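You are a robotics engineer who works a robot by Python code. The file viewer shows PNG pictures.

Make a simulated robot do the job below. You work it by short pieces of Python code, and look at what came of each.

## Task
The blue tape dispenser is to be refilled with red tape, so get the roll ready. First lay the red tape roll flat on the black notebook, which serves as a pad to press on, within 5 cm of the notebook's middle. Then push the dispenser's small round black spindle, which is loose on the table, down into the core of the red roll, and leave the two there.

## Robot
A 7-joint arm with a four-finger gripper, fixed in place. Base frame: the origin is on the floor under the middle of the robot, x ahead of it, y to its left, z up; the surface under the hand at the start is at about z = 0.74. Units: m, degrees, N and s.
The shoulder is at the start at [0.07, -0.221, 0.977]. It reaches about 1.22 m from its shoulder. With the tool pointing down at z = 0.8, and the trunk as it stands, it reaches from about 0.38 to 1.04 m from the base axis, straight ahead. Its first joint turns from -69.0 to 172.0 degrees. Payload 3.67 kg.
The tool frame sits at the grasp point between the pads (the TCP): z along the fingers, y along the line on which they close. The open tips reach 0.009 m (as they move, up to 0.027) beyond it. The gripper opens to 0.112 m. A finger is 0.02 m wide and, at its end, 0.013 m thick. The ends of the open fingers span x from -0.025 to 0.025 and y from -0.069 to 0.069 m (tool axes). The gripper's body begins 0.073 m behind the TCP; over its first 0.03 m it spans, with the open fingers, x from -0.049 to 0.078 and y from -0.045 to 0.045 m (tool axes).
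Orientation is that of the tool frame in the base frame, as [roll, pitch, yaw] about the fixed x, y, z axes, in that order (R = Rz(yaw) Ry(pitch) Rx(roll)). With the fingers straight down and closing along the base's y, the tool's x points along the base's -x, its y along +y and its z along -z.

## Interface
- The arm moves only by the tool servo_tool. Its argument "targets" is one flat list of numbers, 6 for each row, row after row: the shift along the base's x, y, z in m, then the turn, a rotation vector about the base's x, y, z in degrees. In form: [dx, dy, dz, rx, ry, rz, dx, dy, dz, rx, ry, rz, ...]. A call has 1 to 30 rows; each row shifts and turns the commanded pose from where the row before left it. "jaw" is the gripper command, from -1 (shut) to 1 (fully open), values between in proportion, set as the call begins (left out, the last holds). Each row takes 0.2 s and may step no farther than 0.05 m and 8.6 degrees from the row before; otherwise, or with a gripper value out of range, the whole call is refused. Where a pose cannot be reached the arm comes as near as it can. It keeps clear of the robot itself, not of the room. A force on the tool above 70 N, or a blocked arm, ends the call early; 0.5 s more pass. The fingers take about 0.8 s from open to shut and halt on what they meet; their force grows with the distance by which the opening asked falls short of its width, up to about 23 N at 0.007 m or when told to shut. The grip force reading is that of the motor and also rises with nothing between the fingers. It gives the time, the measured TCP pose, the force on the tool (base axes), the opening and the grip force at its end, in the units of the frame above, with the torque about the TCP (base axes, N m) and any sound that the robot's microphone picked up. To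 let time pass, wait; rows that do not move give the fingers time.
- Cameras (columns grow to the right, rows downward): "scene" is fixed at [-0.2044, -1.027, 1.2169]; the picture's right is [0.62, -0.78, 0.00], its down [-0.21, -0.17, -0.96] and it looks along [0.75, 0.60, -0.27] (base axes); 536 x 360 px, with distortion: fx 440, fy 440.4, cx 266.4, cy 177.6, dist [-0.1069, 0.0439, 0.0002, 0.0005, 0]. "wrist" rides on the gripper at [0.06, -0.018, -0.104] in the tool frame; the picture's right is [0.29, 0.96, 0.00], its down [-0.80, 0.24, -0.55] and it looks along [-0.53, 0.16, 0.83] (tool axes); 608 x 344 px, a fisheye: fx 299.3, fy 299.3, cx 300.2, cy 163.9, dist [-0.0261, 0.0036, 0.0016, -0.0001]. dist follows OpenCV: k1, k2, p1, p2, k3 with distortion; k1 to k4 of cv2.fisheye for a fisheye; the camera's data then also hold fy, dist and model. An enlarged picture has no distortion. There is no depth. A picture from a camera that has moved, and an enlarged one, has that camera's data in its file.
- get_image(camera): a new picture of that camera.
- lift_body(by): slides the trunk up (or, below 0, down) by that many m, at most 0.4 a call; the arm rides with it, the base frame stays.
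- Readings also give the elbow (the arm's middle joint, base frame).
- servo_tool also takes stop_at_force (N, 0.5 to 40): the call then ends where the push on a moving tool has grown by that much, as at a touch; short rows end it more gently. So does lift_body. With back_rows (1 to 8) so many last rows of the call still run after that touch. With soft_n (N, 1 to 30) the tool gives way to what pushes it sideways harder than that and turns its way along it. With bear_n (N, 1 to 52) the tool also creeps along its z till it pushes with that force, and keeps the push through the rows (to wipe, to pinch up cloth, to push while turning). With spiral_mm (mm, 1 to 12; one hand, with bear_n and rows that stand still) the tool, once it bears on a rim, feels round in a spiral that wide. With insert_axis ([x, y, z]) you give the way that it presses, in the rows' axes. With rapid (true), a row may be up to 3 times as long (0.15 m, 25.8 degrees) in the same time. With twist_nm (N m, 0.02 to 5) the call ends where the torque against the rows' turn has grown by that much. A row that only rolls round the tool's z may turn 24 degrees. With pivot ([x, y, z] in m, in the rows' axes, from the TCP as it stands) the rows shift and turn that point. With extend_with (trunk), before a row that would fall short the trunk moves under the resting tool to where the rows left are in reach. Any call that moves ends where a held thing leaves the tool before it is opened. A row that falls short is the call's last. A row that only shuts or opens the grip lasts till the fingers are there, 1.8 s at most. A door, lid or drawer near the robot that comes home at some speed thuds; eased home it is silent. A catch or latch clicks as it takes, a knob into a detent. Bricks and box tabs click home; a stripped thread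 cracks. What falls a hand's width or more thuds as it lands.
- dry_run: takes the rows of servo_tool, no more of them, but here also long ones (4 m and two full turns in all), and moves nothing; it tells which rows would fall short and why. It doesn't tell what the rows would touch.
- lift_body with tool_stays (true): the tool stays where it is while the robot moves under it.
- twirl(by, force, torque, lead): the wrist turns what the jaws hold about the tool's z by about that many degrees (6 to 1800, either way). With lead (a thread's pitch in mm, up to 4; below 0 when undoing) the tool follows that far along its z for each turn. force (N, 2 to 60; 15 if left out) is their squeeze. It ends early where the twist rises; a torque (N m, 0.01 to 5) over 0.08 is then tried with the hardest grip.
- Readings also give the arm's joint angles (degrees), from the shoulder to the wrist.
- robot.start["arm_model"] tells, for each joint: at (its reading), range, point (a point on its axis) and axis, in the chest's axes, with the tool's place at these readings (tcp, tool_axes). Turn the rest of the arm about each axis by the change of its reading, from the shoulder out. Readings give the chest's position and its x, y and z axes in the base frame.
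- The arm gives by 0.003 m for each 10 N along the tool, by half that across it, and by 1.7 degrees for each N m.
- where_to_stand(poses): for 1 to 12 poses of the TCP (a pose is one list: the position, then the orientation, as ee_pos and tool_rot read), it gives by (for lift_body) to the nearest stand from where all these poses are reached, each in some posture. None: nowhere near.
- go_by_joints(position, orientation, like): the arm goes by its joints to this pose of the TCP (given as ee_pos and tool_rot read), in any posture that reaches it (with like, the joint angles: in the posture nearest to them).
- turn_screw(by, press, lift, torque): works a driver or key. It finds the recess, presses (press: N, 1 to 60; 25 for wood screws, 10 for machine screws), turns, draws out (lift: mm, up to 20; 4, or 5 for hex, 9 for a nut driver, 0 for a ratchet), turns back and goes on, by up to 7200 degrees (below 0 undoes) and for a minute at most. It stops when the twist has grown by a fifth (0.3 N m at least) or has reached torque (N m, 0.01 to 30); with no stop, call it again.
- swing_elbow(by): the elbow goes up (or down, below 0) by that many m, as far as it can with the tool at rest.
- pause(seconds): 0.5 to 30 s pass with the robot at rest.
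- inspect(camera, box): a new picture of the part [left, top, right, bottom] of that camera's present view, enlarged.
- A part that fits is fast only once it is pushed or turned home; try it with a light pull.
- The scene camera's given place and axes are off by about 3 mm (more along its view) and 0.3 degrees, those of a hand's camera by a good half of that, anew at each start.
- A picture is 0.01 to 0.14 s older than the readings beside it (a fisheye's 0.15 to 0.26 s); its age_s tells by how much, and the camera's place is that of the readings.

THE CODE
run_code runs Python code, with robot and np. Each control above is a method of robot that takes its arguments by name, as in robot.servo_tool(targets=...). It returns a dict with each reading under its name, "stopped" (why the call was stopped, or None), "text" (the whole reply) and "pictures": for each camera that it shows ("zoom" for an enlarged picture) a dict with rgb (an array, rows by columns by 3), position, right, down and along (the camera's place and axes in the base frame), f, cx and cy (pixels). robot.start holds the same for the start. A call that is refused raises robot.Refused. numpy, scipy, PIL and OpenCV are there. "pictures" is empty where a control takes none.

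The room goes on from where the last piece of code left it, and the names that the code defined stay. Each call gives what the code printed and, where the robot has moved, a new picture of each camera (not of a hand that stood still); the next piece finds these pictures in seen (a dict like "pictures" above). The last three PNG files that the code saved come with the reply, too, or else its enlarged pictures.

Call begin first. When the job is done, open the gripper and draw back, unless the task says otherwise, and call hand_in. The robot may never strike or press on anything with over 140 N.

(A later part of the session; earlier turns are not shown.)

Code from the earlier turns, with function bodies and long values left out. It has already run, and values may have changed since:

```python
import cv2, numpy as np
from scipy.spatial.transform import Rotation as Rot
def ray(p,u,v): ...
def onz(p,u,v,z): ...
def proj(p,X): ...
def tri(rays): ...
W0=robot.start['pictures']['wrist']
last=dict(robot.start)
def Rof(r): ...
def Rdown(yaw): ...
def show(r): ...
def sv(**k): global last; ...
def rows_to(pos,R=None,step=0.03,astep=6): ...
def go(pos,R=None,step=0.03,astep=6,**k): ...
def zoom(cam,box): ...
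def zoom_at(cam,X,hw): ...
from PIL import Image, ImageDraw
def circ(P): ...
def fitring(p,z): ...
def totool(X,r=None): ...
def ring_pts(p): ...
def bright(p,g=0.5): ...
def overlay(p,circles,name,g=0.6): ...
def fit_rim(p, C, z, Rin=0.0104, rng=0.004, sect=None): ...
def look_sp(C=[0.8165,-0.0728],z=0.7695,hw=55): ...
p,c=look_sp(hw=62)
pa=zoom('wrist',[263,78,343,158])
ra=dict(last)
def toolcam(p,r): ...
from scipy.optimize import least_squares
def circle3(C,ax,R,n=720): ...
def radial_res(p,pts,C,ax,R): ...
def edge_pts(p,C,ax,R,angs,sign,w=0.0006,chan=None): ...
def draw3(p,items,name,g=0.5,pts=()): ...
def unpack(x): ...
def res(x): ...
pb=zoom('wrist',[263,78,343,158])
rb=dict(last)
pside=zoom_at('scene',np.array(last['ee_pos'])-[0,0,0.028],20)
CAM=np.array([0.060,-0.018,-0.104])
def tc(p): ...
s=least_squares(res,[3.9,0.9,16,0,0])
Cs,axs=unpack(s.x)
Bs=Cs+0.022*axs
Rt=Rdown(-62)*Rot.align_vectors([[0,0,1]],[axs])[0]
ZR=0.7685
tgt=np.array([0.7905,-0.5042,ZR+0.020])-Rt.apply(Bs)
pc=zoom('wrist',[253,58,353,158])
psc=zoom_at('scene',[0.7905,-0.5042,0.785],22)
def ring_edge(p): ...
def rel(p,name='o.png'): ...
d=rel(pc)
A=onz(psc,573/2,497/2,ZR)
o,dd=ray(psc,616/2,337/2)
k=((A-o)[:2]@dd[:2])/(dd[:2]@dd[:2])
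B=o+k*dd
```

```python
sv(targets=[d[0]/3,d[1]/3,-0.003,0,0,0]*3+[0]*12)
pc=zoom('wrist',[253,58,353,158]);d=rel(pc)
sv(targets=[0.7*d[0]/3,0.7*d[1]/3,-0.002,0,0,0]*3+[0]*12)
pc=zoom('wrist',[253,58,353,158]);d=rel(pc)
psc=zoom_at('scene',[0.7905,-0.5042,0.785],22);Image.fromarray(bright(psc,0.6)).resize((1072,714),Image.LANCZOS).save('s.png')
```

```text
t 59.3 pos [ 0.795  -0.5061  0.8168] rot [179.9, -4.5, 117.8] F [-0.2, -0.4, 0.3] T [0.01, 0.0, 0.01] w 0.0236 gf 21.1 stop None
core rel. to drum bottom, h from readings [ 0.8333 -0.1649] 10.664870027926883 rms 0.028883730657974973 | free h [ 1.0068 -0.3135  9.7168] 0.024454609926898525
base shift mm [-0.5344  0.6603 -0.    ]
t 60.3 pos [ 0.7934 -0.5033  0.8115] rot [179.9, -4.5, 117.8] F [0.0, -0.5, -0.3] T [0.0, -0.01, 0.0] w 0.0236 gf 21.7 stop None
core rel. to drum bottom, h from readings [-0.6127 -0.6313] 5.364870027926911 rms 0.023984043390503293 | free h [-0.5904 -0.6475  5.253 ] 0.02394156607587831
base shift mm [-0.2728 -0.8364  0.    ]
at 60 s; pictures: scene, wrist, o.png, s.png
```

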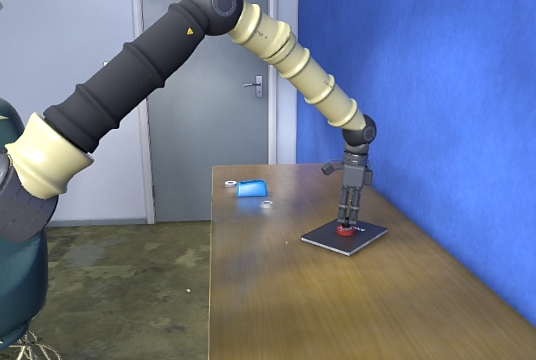

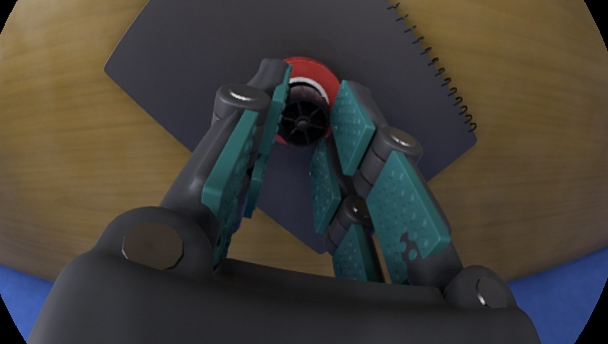

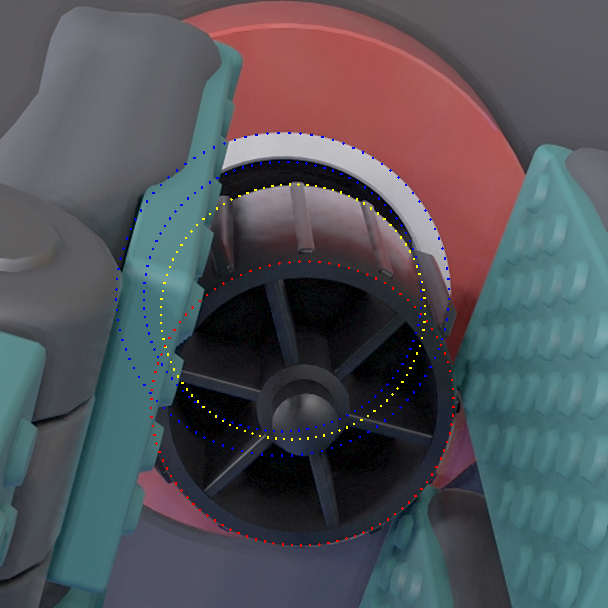

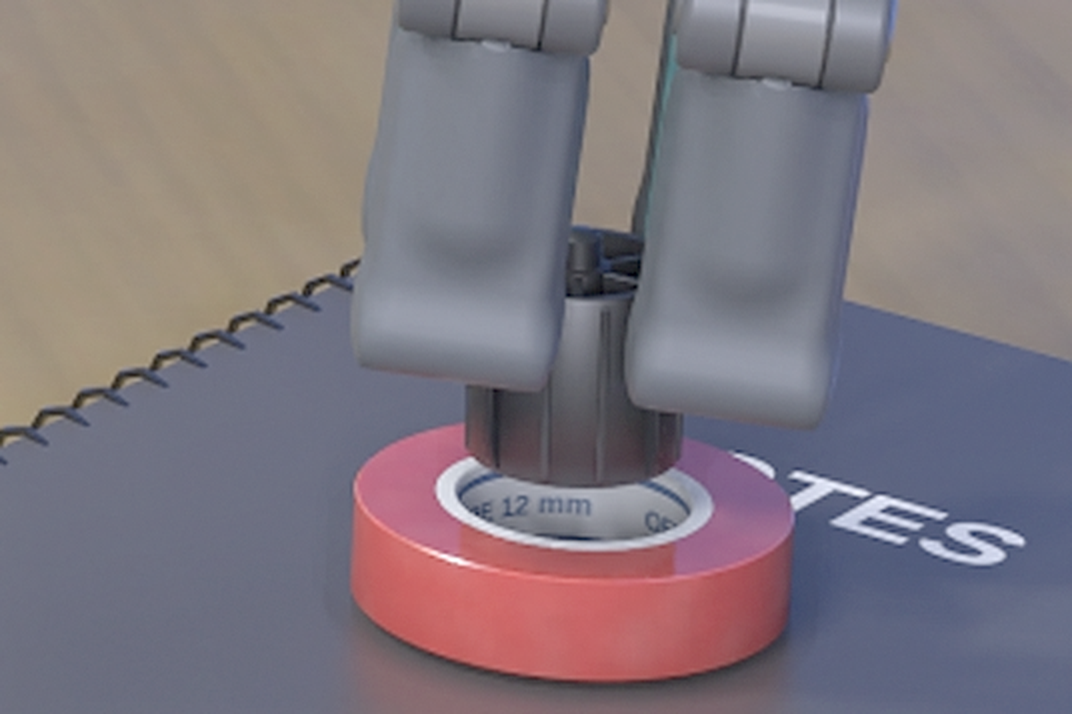

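```python
sv(targets=[-0.0001,-0.00017,-0.0012,0,0,0]*3+[0]*12,stop_at_force=4)
pc=zoom('wrist',[253,58,353,158]);d=rel(pc)
psc=zoom_at('scene',[0.7905,-0.5042,0.785],22);Image.fromarray(bright(psc,0.6)).resize((1072,714),Image.LANCZOS).save('s.png')
```

```text
t 61.5 pos [ 0.7956 -0.5044  0.8069] rot [179.9, -4.5, 117.8] F [0.5, -0.3, -0.5] T [-0.01, 0.02, -0.01] w 0.0236 gf 21.0 stop None
core rel. to drum bottom, h from readings [-0.1264 -0.163 ] 0.764870027926863 rms 0.027408598601616256 | free h [ 0.0244 -0.2522  0.0252] 0.026901917665027517
base shift mm [-0.0852 -0.1878  0.    ]
at 62 s; pictures: scene, wrist, o.png, s.png
```

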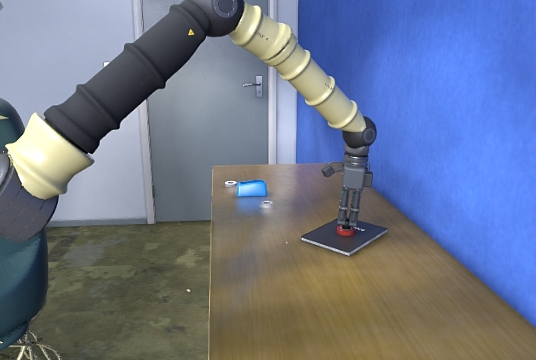

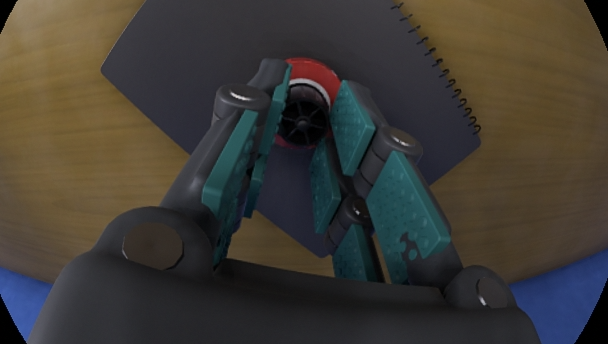

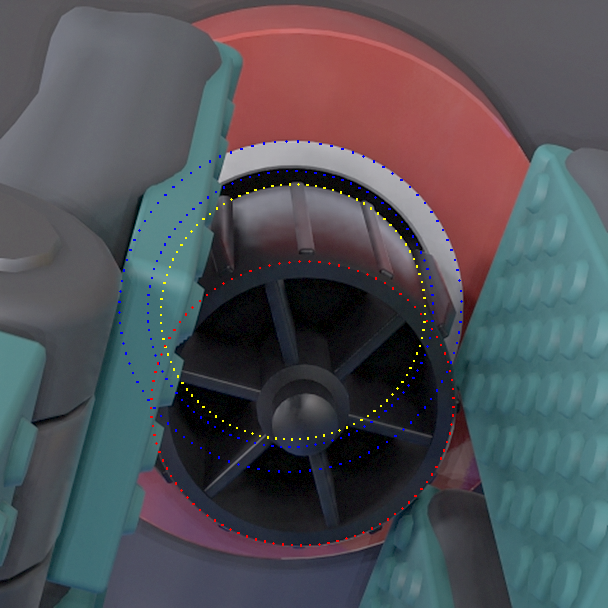

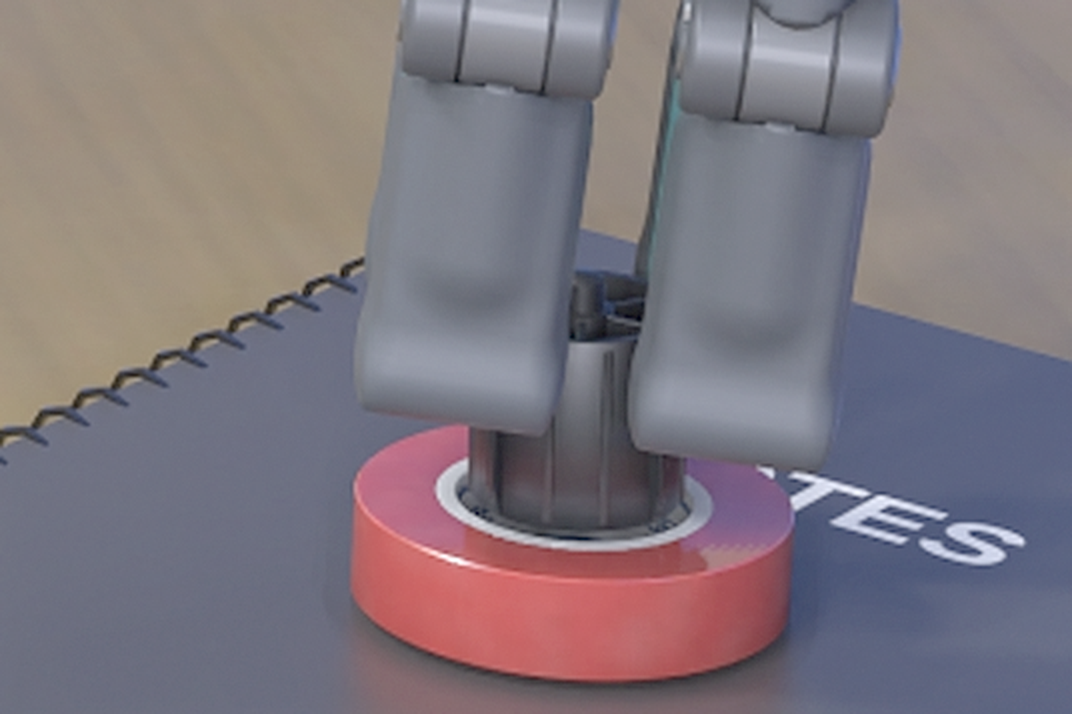

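```python
for i in range(8):
    sv(targets=[0,0,-0.0006,0,0,0]*2+[0]*18)
    if last['wrist_force'][2]>9 or last['stopped']: break
pc=zoom('wrist',[253,58,353,158]);d=rel(pc)
psc=zoom_at('scene',[0.7905,-0.5042,0.785],22);Image.fromarray(bright(psc,0.6)).resize((1072,714),Image.LANCZOS).save('s.png')
```

```text
t 62.6 pos [ 0.7947 -0.5053  0.8044] rot [179.9, -4.5, 117.8] F [0.3, -0.4, -0.6] T [0.02, -0.02, -0.02] w 0.0236 gf 21.3 stop None
t 63.7 pos [ 0.7946 -0.506   0.8026] rot [179.9, -4.5, 117.8] F [0.6, 0.8, -0.4] T [0.0, -0.03, -0.04] w 0.0236 gf 21.6 stop None
t 64.8 pos [ 0.7957 -0.5042  0.8032] rot [179.9, -4.5, 117.8] F [-1.5, -0.1, -0.2] T [-0.01, 0.0, 0.03] w 0.0236 gf 22.0 stop None
t 65.9 pos [ 0.7953 -0.5038  0.8027] rot [179.9, -4.5, 117.8] F [0.4, 0.2, 0.8] T [0.01, 0.02, 0.01] w 0.0236 gf 21.3 stop None
t 67.0 pos [ 0.7952 -0.5038  0.8007] rot [179.9, -4.5, 117.8] F [0.1, 1.2, 0.5] T [0.03, -0.03, 0.01] w 0.0236 gf 21.8 stop None
t 68.1 pos [ 0.7954 -0.5037  0.7998] rot [179.9, -4.5, 117.8] F [0.1, -0.6, 1.0] T [-0.01, 0.0, 0.03] w 0.0236 gf 21.5 stop None
t 69.2 pos [ 0.7952 -0.5037  0.7999] rot [179.9, -4.5, 117.8] F [0.7, -0.4, 0.7] T [-0.02, 0.01, -0.01] w 0.0236 gf 21.3 stop None
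t 70.3 pos [ 0.7945 -0.5047  0.7982] rot [179.9, -4.5, 117.8] F [-0.5, -0.3, 1.3] T [0.02, 0.0, 0.01] w 0.0236 gf 21.7 stop None
core rel. to drum bottom, h from readings [-0.1797  0.1267] -7.935129972073067 rms 0.02360394812468268 | free h [  0.7843  -0.534  -12.2219] 0.022672644869061072
base shift mm [ 0.1959 -0.0999 -0.    ]
at 70 s; pictures: scene, wrist, o.png, s.png
```

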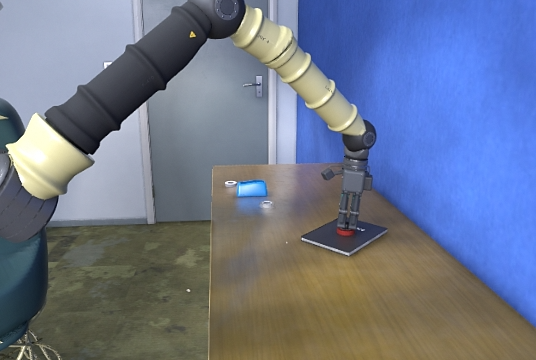

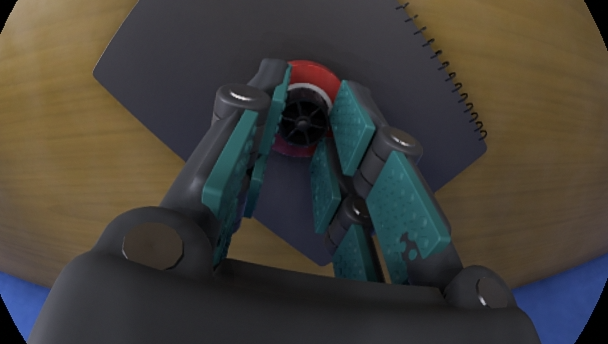

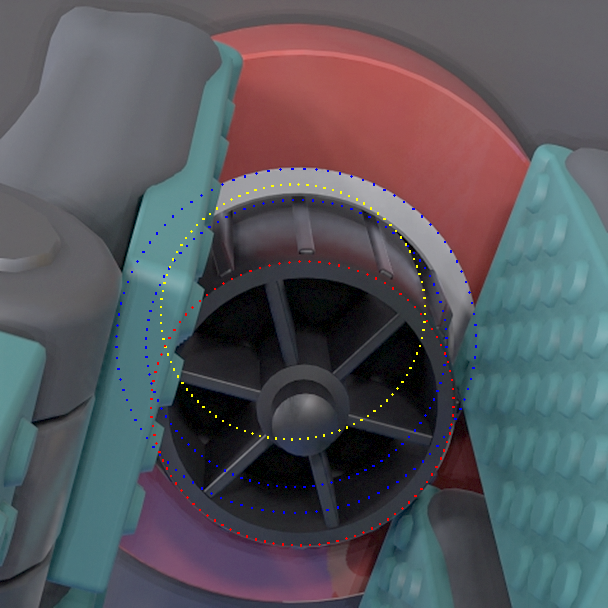

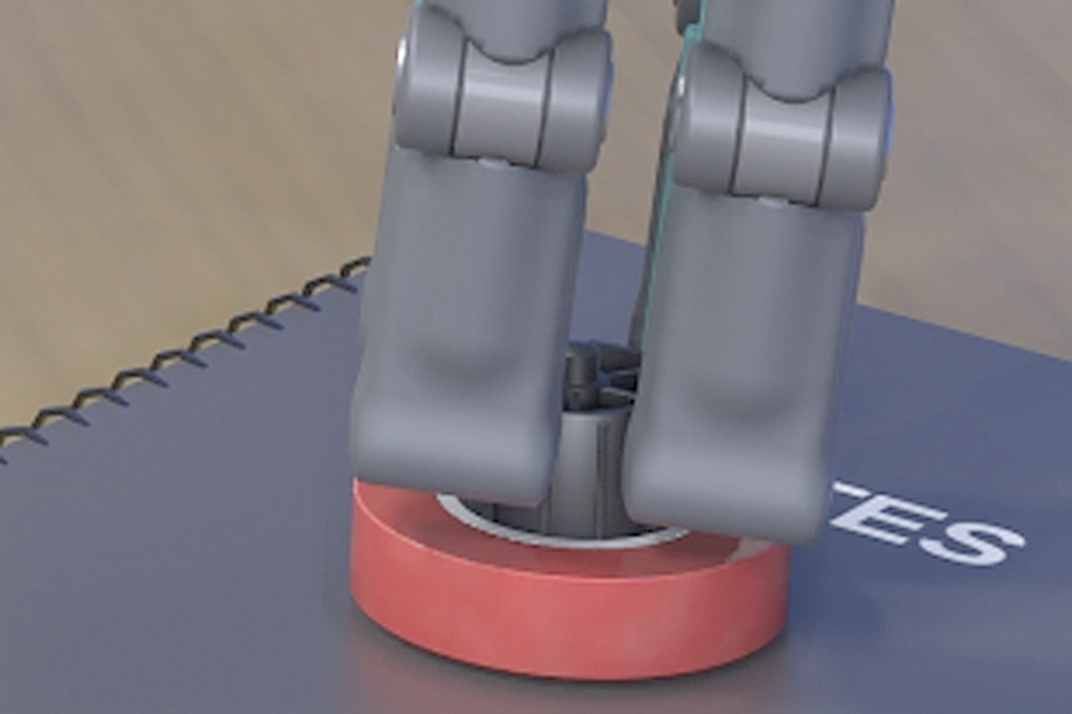

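```python
for i in range(7):
    sv(targets=[0,0,-0.0005,0,0,0]*2+[0]*18)
    if last['wrist_force'][2]>9 or last['stopped']: break
pc=zoom('wrist',[253,58,353,158]);d=rel(pc)
psc=zoom_at('scene',[0.7905,-0.5042,0.785],22);Image.fromarray(bright(psc,0.6)).resize((1072,714),Image.LANCZOS).save('s.png')
```

```text
t 71.4 pos [ 0.7942 -0.5045  0.7982] rot [179.8, -4.4, 117.8] F [0.0, -0.4, 3.4] T [-0.03, 0.0, -0.01] w 0.0236 gf 20.6 stop None
t 72.5 pos [ 0.7943 -0.5046  0.7981] rot [179.9, -4.5, 117.8] F [0.1, 0.8, 5.3] T [0.05, 0.03, -0.03] w 0.0236 gf 21.2 stop None
t 73.6 pos [ 0.7944 -0.5046  0.7981] rot [179.8, -4.5, 117.8] F [-0.8, 0.1, 7.6] T [0.05, 0.05, -0.01] w 0.0236 gf 21.5 stop None
t 74.7 pos [ 0.7945 -0.5046  0.7981] rot [179.8, -4.5, 117.8] F [-0.8, 0.3, 9.1] T [0.05, 0.04, -0.02] w 0.0236 gf 21.6 stop None
core rel. to drum bottom, h from readings [-0.229   0.0405] -8.035082381059592 rms 0.023330637840593305 | free h [-0.1358 -0.0249 -8.4465] 0.02333433231091343
base shift mm [ 0.1426 -0.1838  0.    ]
at 75 s; pictures: scene, wrist, o.png, s.png
```

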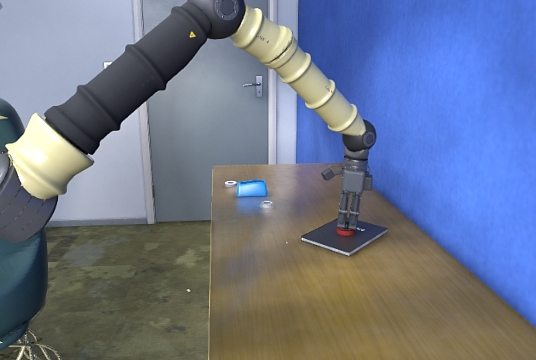

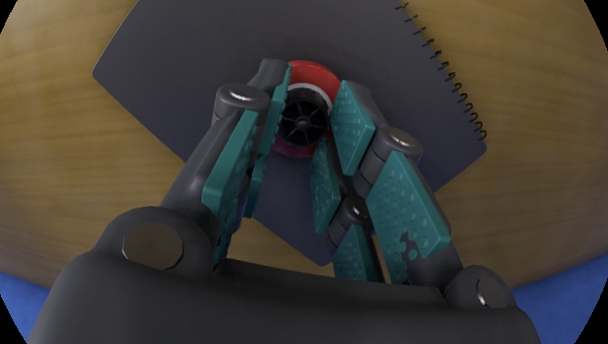

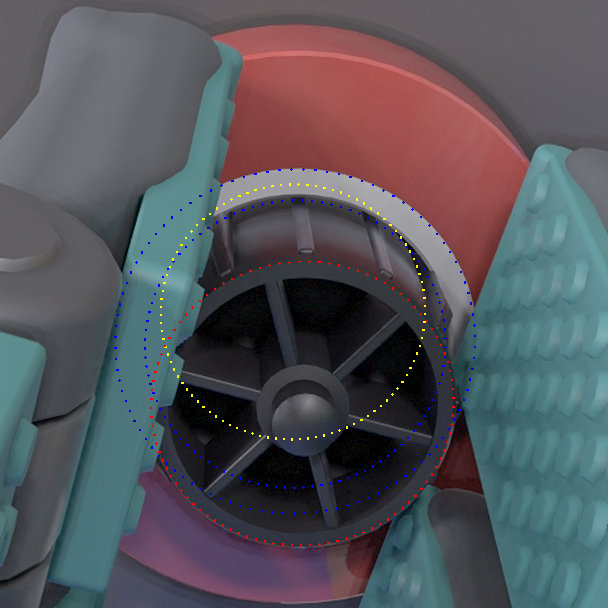

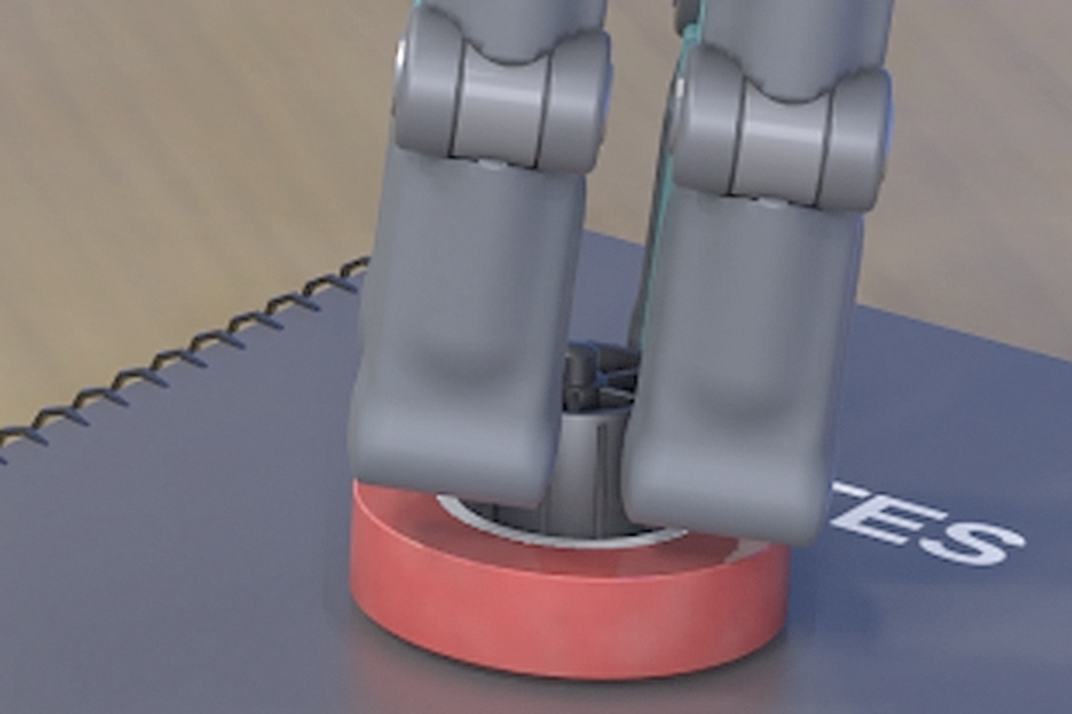

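```python
n=0
for i in range(4):
    sv(targets=[0,0,-0.0005,0,0,0]*2+[0]*18);n+=1
    if last['wrist_force'][2]>15 or last['stopped']: break
pc=zoom('wrist',[253,58,353,158]);d=rel(pc)
for i in range(10):
    sv(targets=[0,0,0.0005,0,0,0]*2+[0]*18)
    if last['wrist_force'][2]<3.5 or last['stopped']: break
psc=zoom_at('scene',[0.7905,-0.5042,0.785],22);Image.fromarray(bright(psc,0.6)).resize((1072,714),Image.LANCZOS).save('s.png')
```

```text
t 75.8 pos [ 0.7937 -0.5031  0.7968] rot [179.8, -4.5, 117.8] F [-1.1, -0.4, 9.6] T [0.03, 0.07, 0.0] w 0.0236 gf 21.0 stop None
t 76.9 pos [ 0.7951 -0.5033  0.7958] rot [179.8, -4.4, 117.8] F [-0.6, -0.2, 10.1] T [-0.02, 0.03, -0.01] w 0.0224 gf 18.6 stop None
t 78.0 pos [ 0.7952 -0.5035  0.7957] rot [179.8, -4.5, 117.8] F [-1.4, -0.4, 13.0] T [0.08, 0.06, 0.0] w 0.0224 gf 18.7 stop None
t 79.1 pos [ 0.7954 -0.5036  0.7955] rot [179.8, -4.4, 117.8] F [-1.4, -0.6, 15.0] T [0.05, 0.09, 0.03] w 0.0224 gf 19.0 stop None
Traceback (most recent call last):
  File "code30", line 6, in <module>
    pc=zoom('wrist',[253,58,353,158]);d=rel(pc)
                                        ~~~^^^^
  File "code25", line 20, in rel
    s=least_squares(lambda x:f(x,h0),[0,0],loss='soft_l1',f_scale=0.05)
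  File "code25", line 20, in <lambda>
    s=least_squares(lambda x:f(x,h0),[0,0],loss='soft_l1',f_scale=0.05)
                             ~^^^^^^
  File "code25", line 18, in f
    X=CAM+rays*((C-CAM)@n/(rays@n))[:,None]
                           ~~~~^~
ValueError: matmul: Input operand 1 has a mismatch in its core dimension 0, with gufunc signature (n?,k),(k,m?)->(n?,m?) (size 3 is different from 0)
at 79 s; pictures: scene, wrist, 165_zoom.png
```

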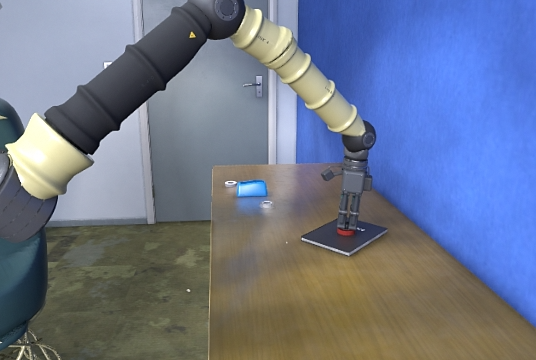

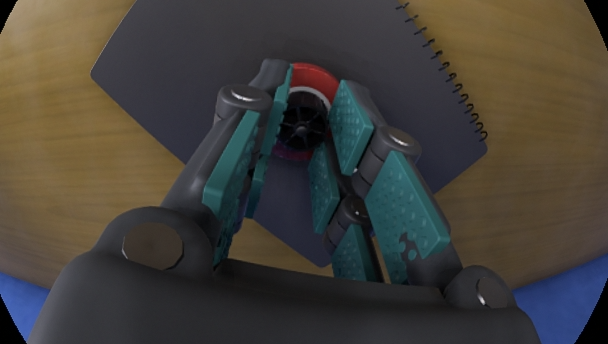

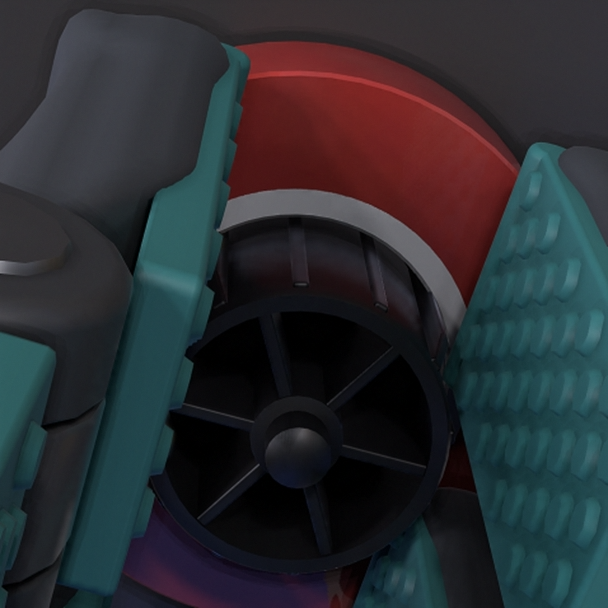

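```python
psc0=zoom_at('scene',[0.7905,-0.5042,0.785],22);Image.fromarray(bright(psc0,0.6)).resize((1072,714),Image.LANCZOS).save('s0.png')
for i in range(10):
    sv(targets=[0,0,0.0006,0,0,0]*2+[0]*18)
    if last['wrist_force'][2]<3.5 or last['stopped']: break
sv(targets=[0]*18,jaw=-0.45)
sv(targets=[0]*12,jaw=-0.2)
sv(targets=[0,0,0.008,0,0,0]*5+[0]*12)
psc=zoom_at('scene',[0.7905,-0.5042,0.775],22);Image.fromarray(bright(psc,0.6)).resize((1072,714),Image.LANCZOS).save('s.png')
pd=zoom_at('wrist',[0.7905,-0.5042,0.775],50);Image.fromarray(bright(pd,0.6)).save('a.png')
```

```text
t 80.2 pos [ 0.7955 -0.5038  0.7956] rot [179.8, -4.5, 117.8] F [-0.6, 0.9, 11.5] T [0.02, 0.03, -0.01] w 0.0224 gf 19.0 stop None
t 81.3 pos [ 0.7953 -0.5037  0.7956] rot [179.6, -4.3, 117.9] F [1.2, 0.0, 9.1] T [0.0, -0.03, 0.01] w 0.0224 gf 19.0 stop None
t 82.4 pos [ 0.795  -0.5038  0.7956] rot [179.6, -4.3, 117.9] F [1.6, 0.2, 6.6] T [0.02, -0.04, -0.01] w 0.0217 gf 18.2 stop None
t 83.5 pos [ 0.7949 -0.5036  0.7956] rot [179.8, -4.4, 117.8] F [-0.3, -0.8, 2.9] T [-0.05, -0.03, 0.02] w 0.0217 gf 18.3 stop None
t 84.5 pos [ 0.7947 -0.5043  0.795 ] rot [179.8, -4.4, 117.8] F [0.3, -0.3, -0.1] T [-0.03, -0.02, 0.04] w 0.0305 gf 0.1 stop None
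t 85.3 pos [ 0.7944 -0.5044  0.7951] rot [179.8, -4.4, 117.8] F [0.3, -0.1, -0.7] T [0.01, -0.01, 0.03] w 0.0446 gf 0.1 stop None
t 86.9 pos [ 0.7939 -0.5042  0.8346] rot [179.8, -4.4, 117.8] F [0.7, -0.2, 0.1] T [-0.03, 0.01, 0.02] w 0.0446 gf 0.1 stop None
at 87 s; pictures: scene, wrist, s0.png, s.png, a.png
```

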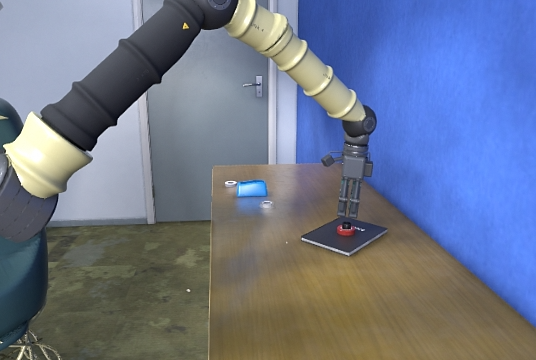

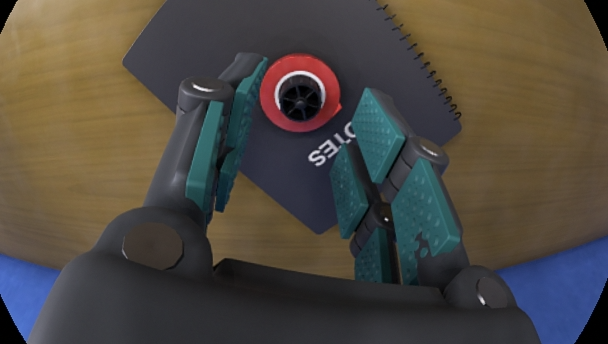

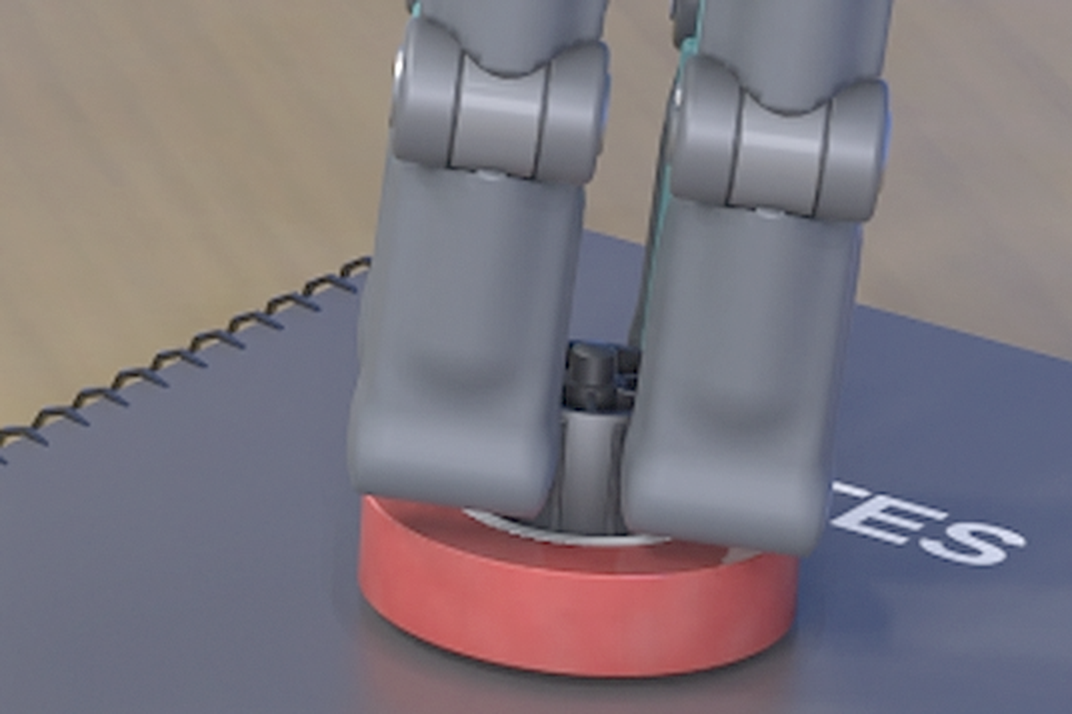

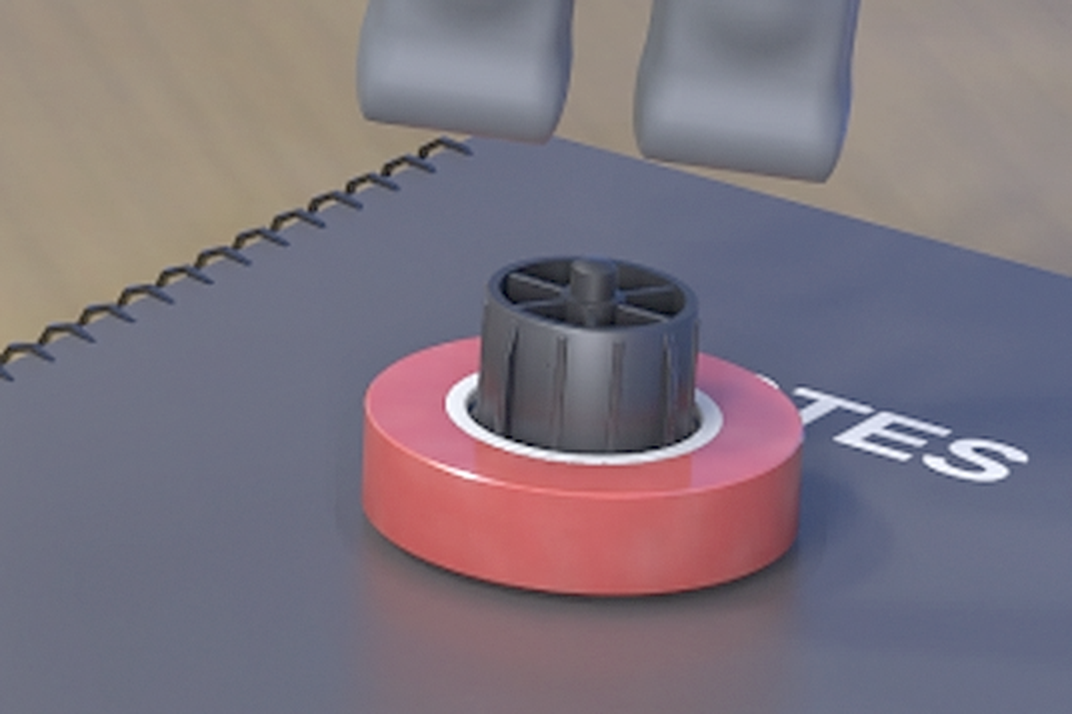

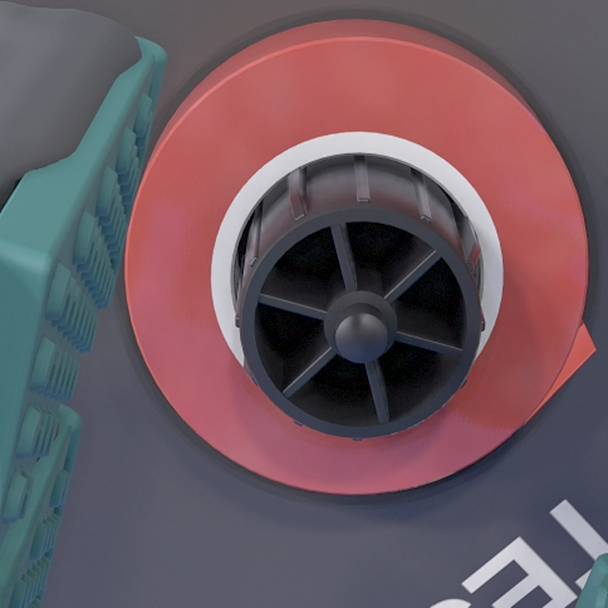

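```python
print('roll top / drum top from hand picture')
E=ring_edge({'rgb':bright(pd,0.6)})
for z in [0.767,0.7685,0.770]:
    P=np.array([onz(pd,u,v,z) for u,v in E]);print(z,circ(P))
for z in [0.781,0.7825,0.784]: print(z,fit_rim(pd,[0.792,-0.503],z))
go([0.79,-0.503,0.93],Rdown(-62),step=0.02,astep=1.5,jaw=1)
go([0.74,-0.46,0.98],Rdown(0),step=0.02,astep=7)
sv(targets=[0]*12)
robot.pause(seconds=2)
zf=zoom('scene',[295,205,395,265])
P=np.array([onz(zf,u,v,0.7555) for u,v in [(32,188),(289,272),(496,143),(250,77)]]);print('notebook middle',P.mean(0))
zg=zoom('scene',[205,165,295,225])
zh=zoom('scene',[328,217,364,241])
print('roll',onz(psc,585/2,411/2,0.7675))
```

```text
roll top / drum top from hand picture
0.767 (array([ 0.7931, -0.4993]), np.float64(0.015369564558516758), np.float64(0.00016527317994882636))
0.7685 (array([ 0.7928, -0.4991]), np.float64(0.015238424929181388), np.float64(0.00016386299923265086))
0.77 (array([ 0.7925, -0.4988]), np.float64(0.015107285299857151), np.float64(0.00016245281851625133))
0.781 (array([ 0.7932, -0.4998]), np.float64(0.010315164761681605), np.float64(-0.12000437167887615))
0.7825 (array([ 0.7929, -0.4995]), np.float64(0.010222038803657761), np.float64(-0.12013757955923247))
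0.784 (array([ 0.7934, -0.4996]), np.float64(0.010770024772226182), np.float64(-0.11080726280201195))
t 88.3 pos [ 0.791  -0.5027  0.9284] rot [179.9, 0.0, 117.7] F [-0.3, -0.1, -0.2] T [-0.01, 0.01, -0.02] w 0.112 gf 0.1 stop None
t 90.5 pos [ 0.7395 -0.4612  0.9812] rot [-179.9, 0.1, -179.4] F [-0.8, 1.2, 0.7] T [-0.02, -0.01, -0.01] w 0.112 gf 0.0 stop None
t 90.9 pos [ 0.7394 -0.4614  0.9812] rot [-179.9, 0.1, -179.5] F [0.2, 0.0, 0.3] T [0.01, 0.03, 0.03] w 0.112 gf 0.1 stop None
notebook middle [ 0.7921 -0.5087  0.7555]
roll [ 0.7964 -0.5079  0.7675]
at 93 s; pictures: scene, wrist, 185_zoom.png, 186_zoom.png, 187_zoom.png
```

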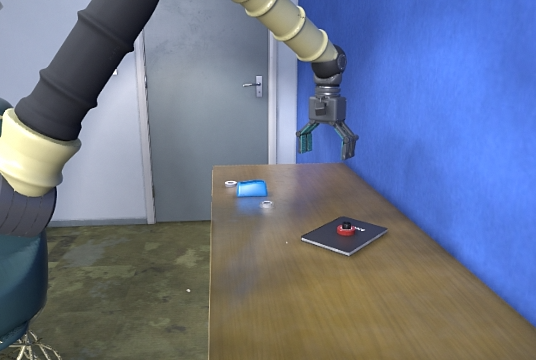

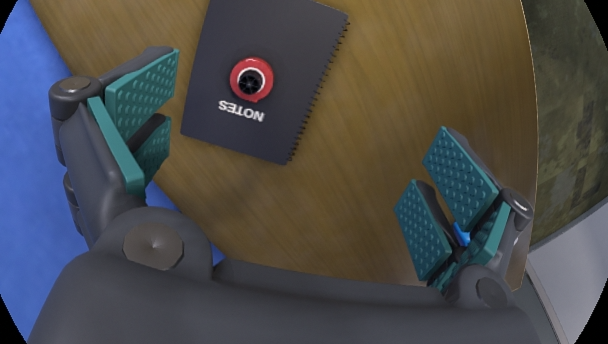

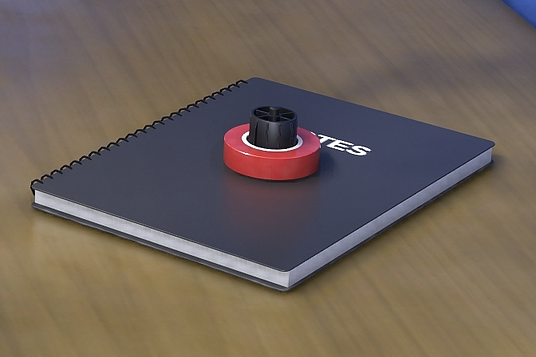

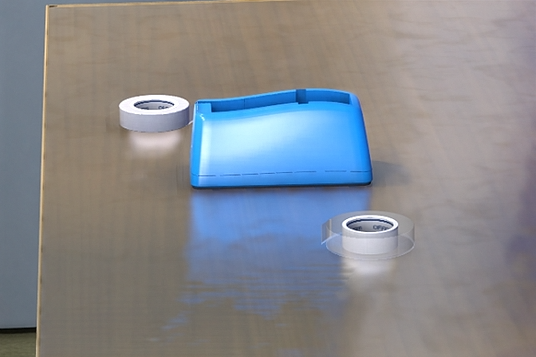

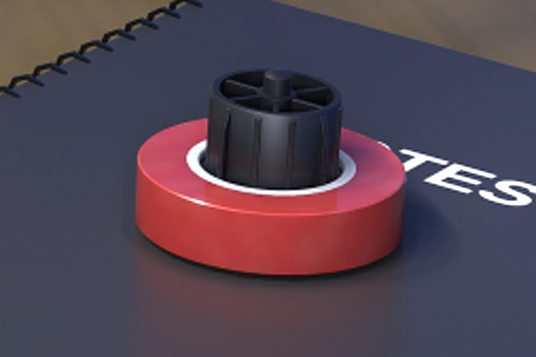

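Request:
hand_in()

```text
Handed in.
```

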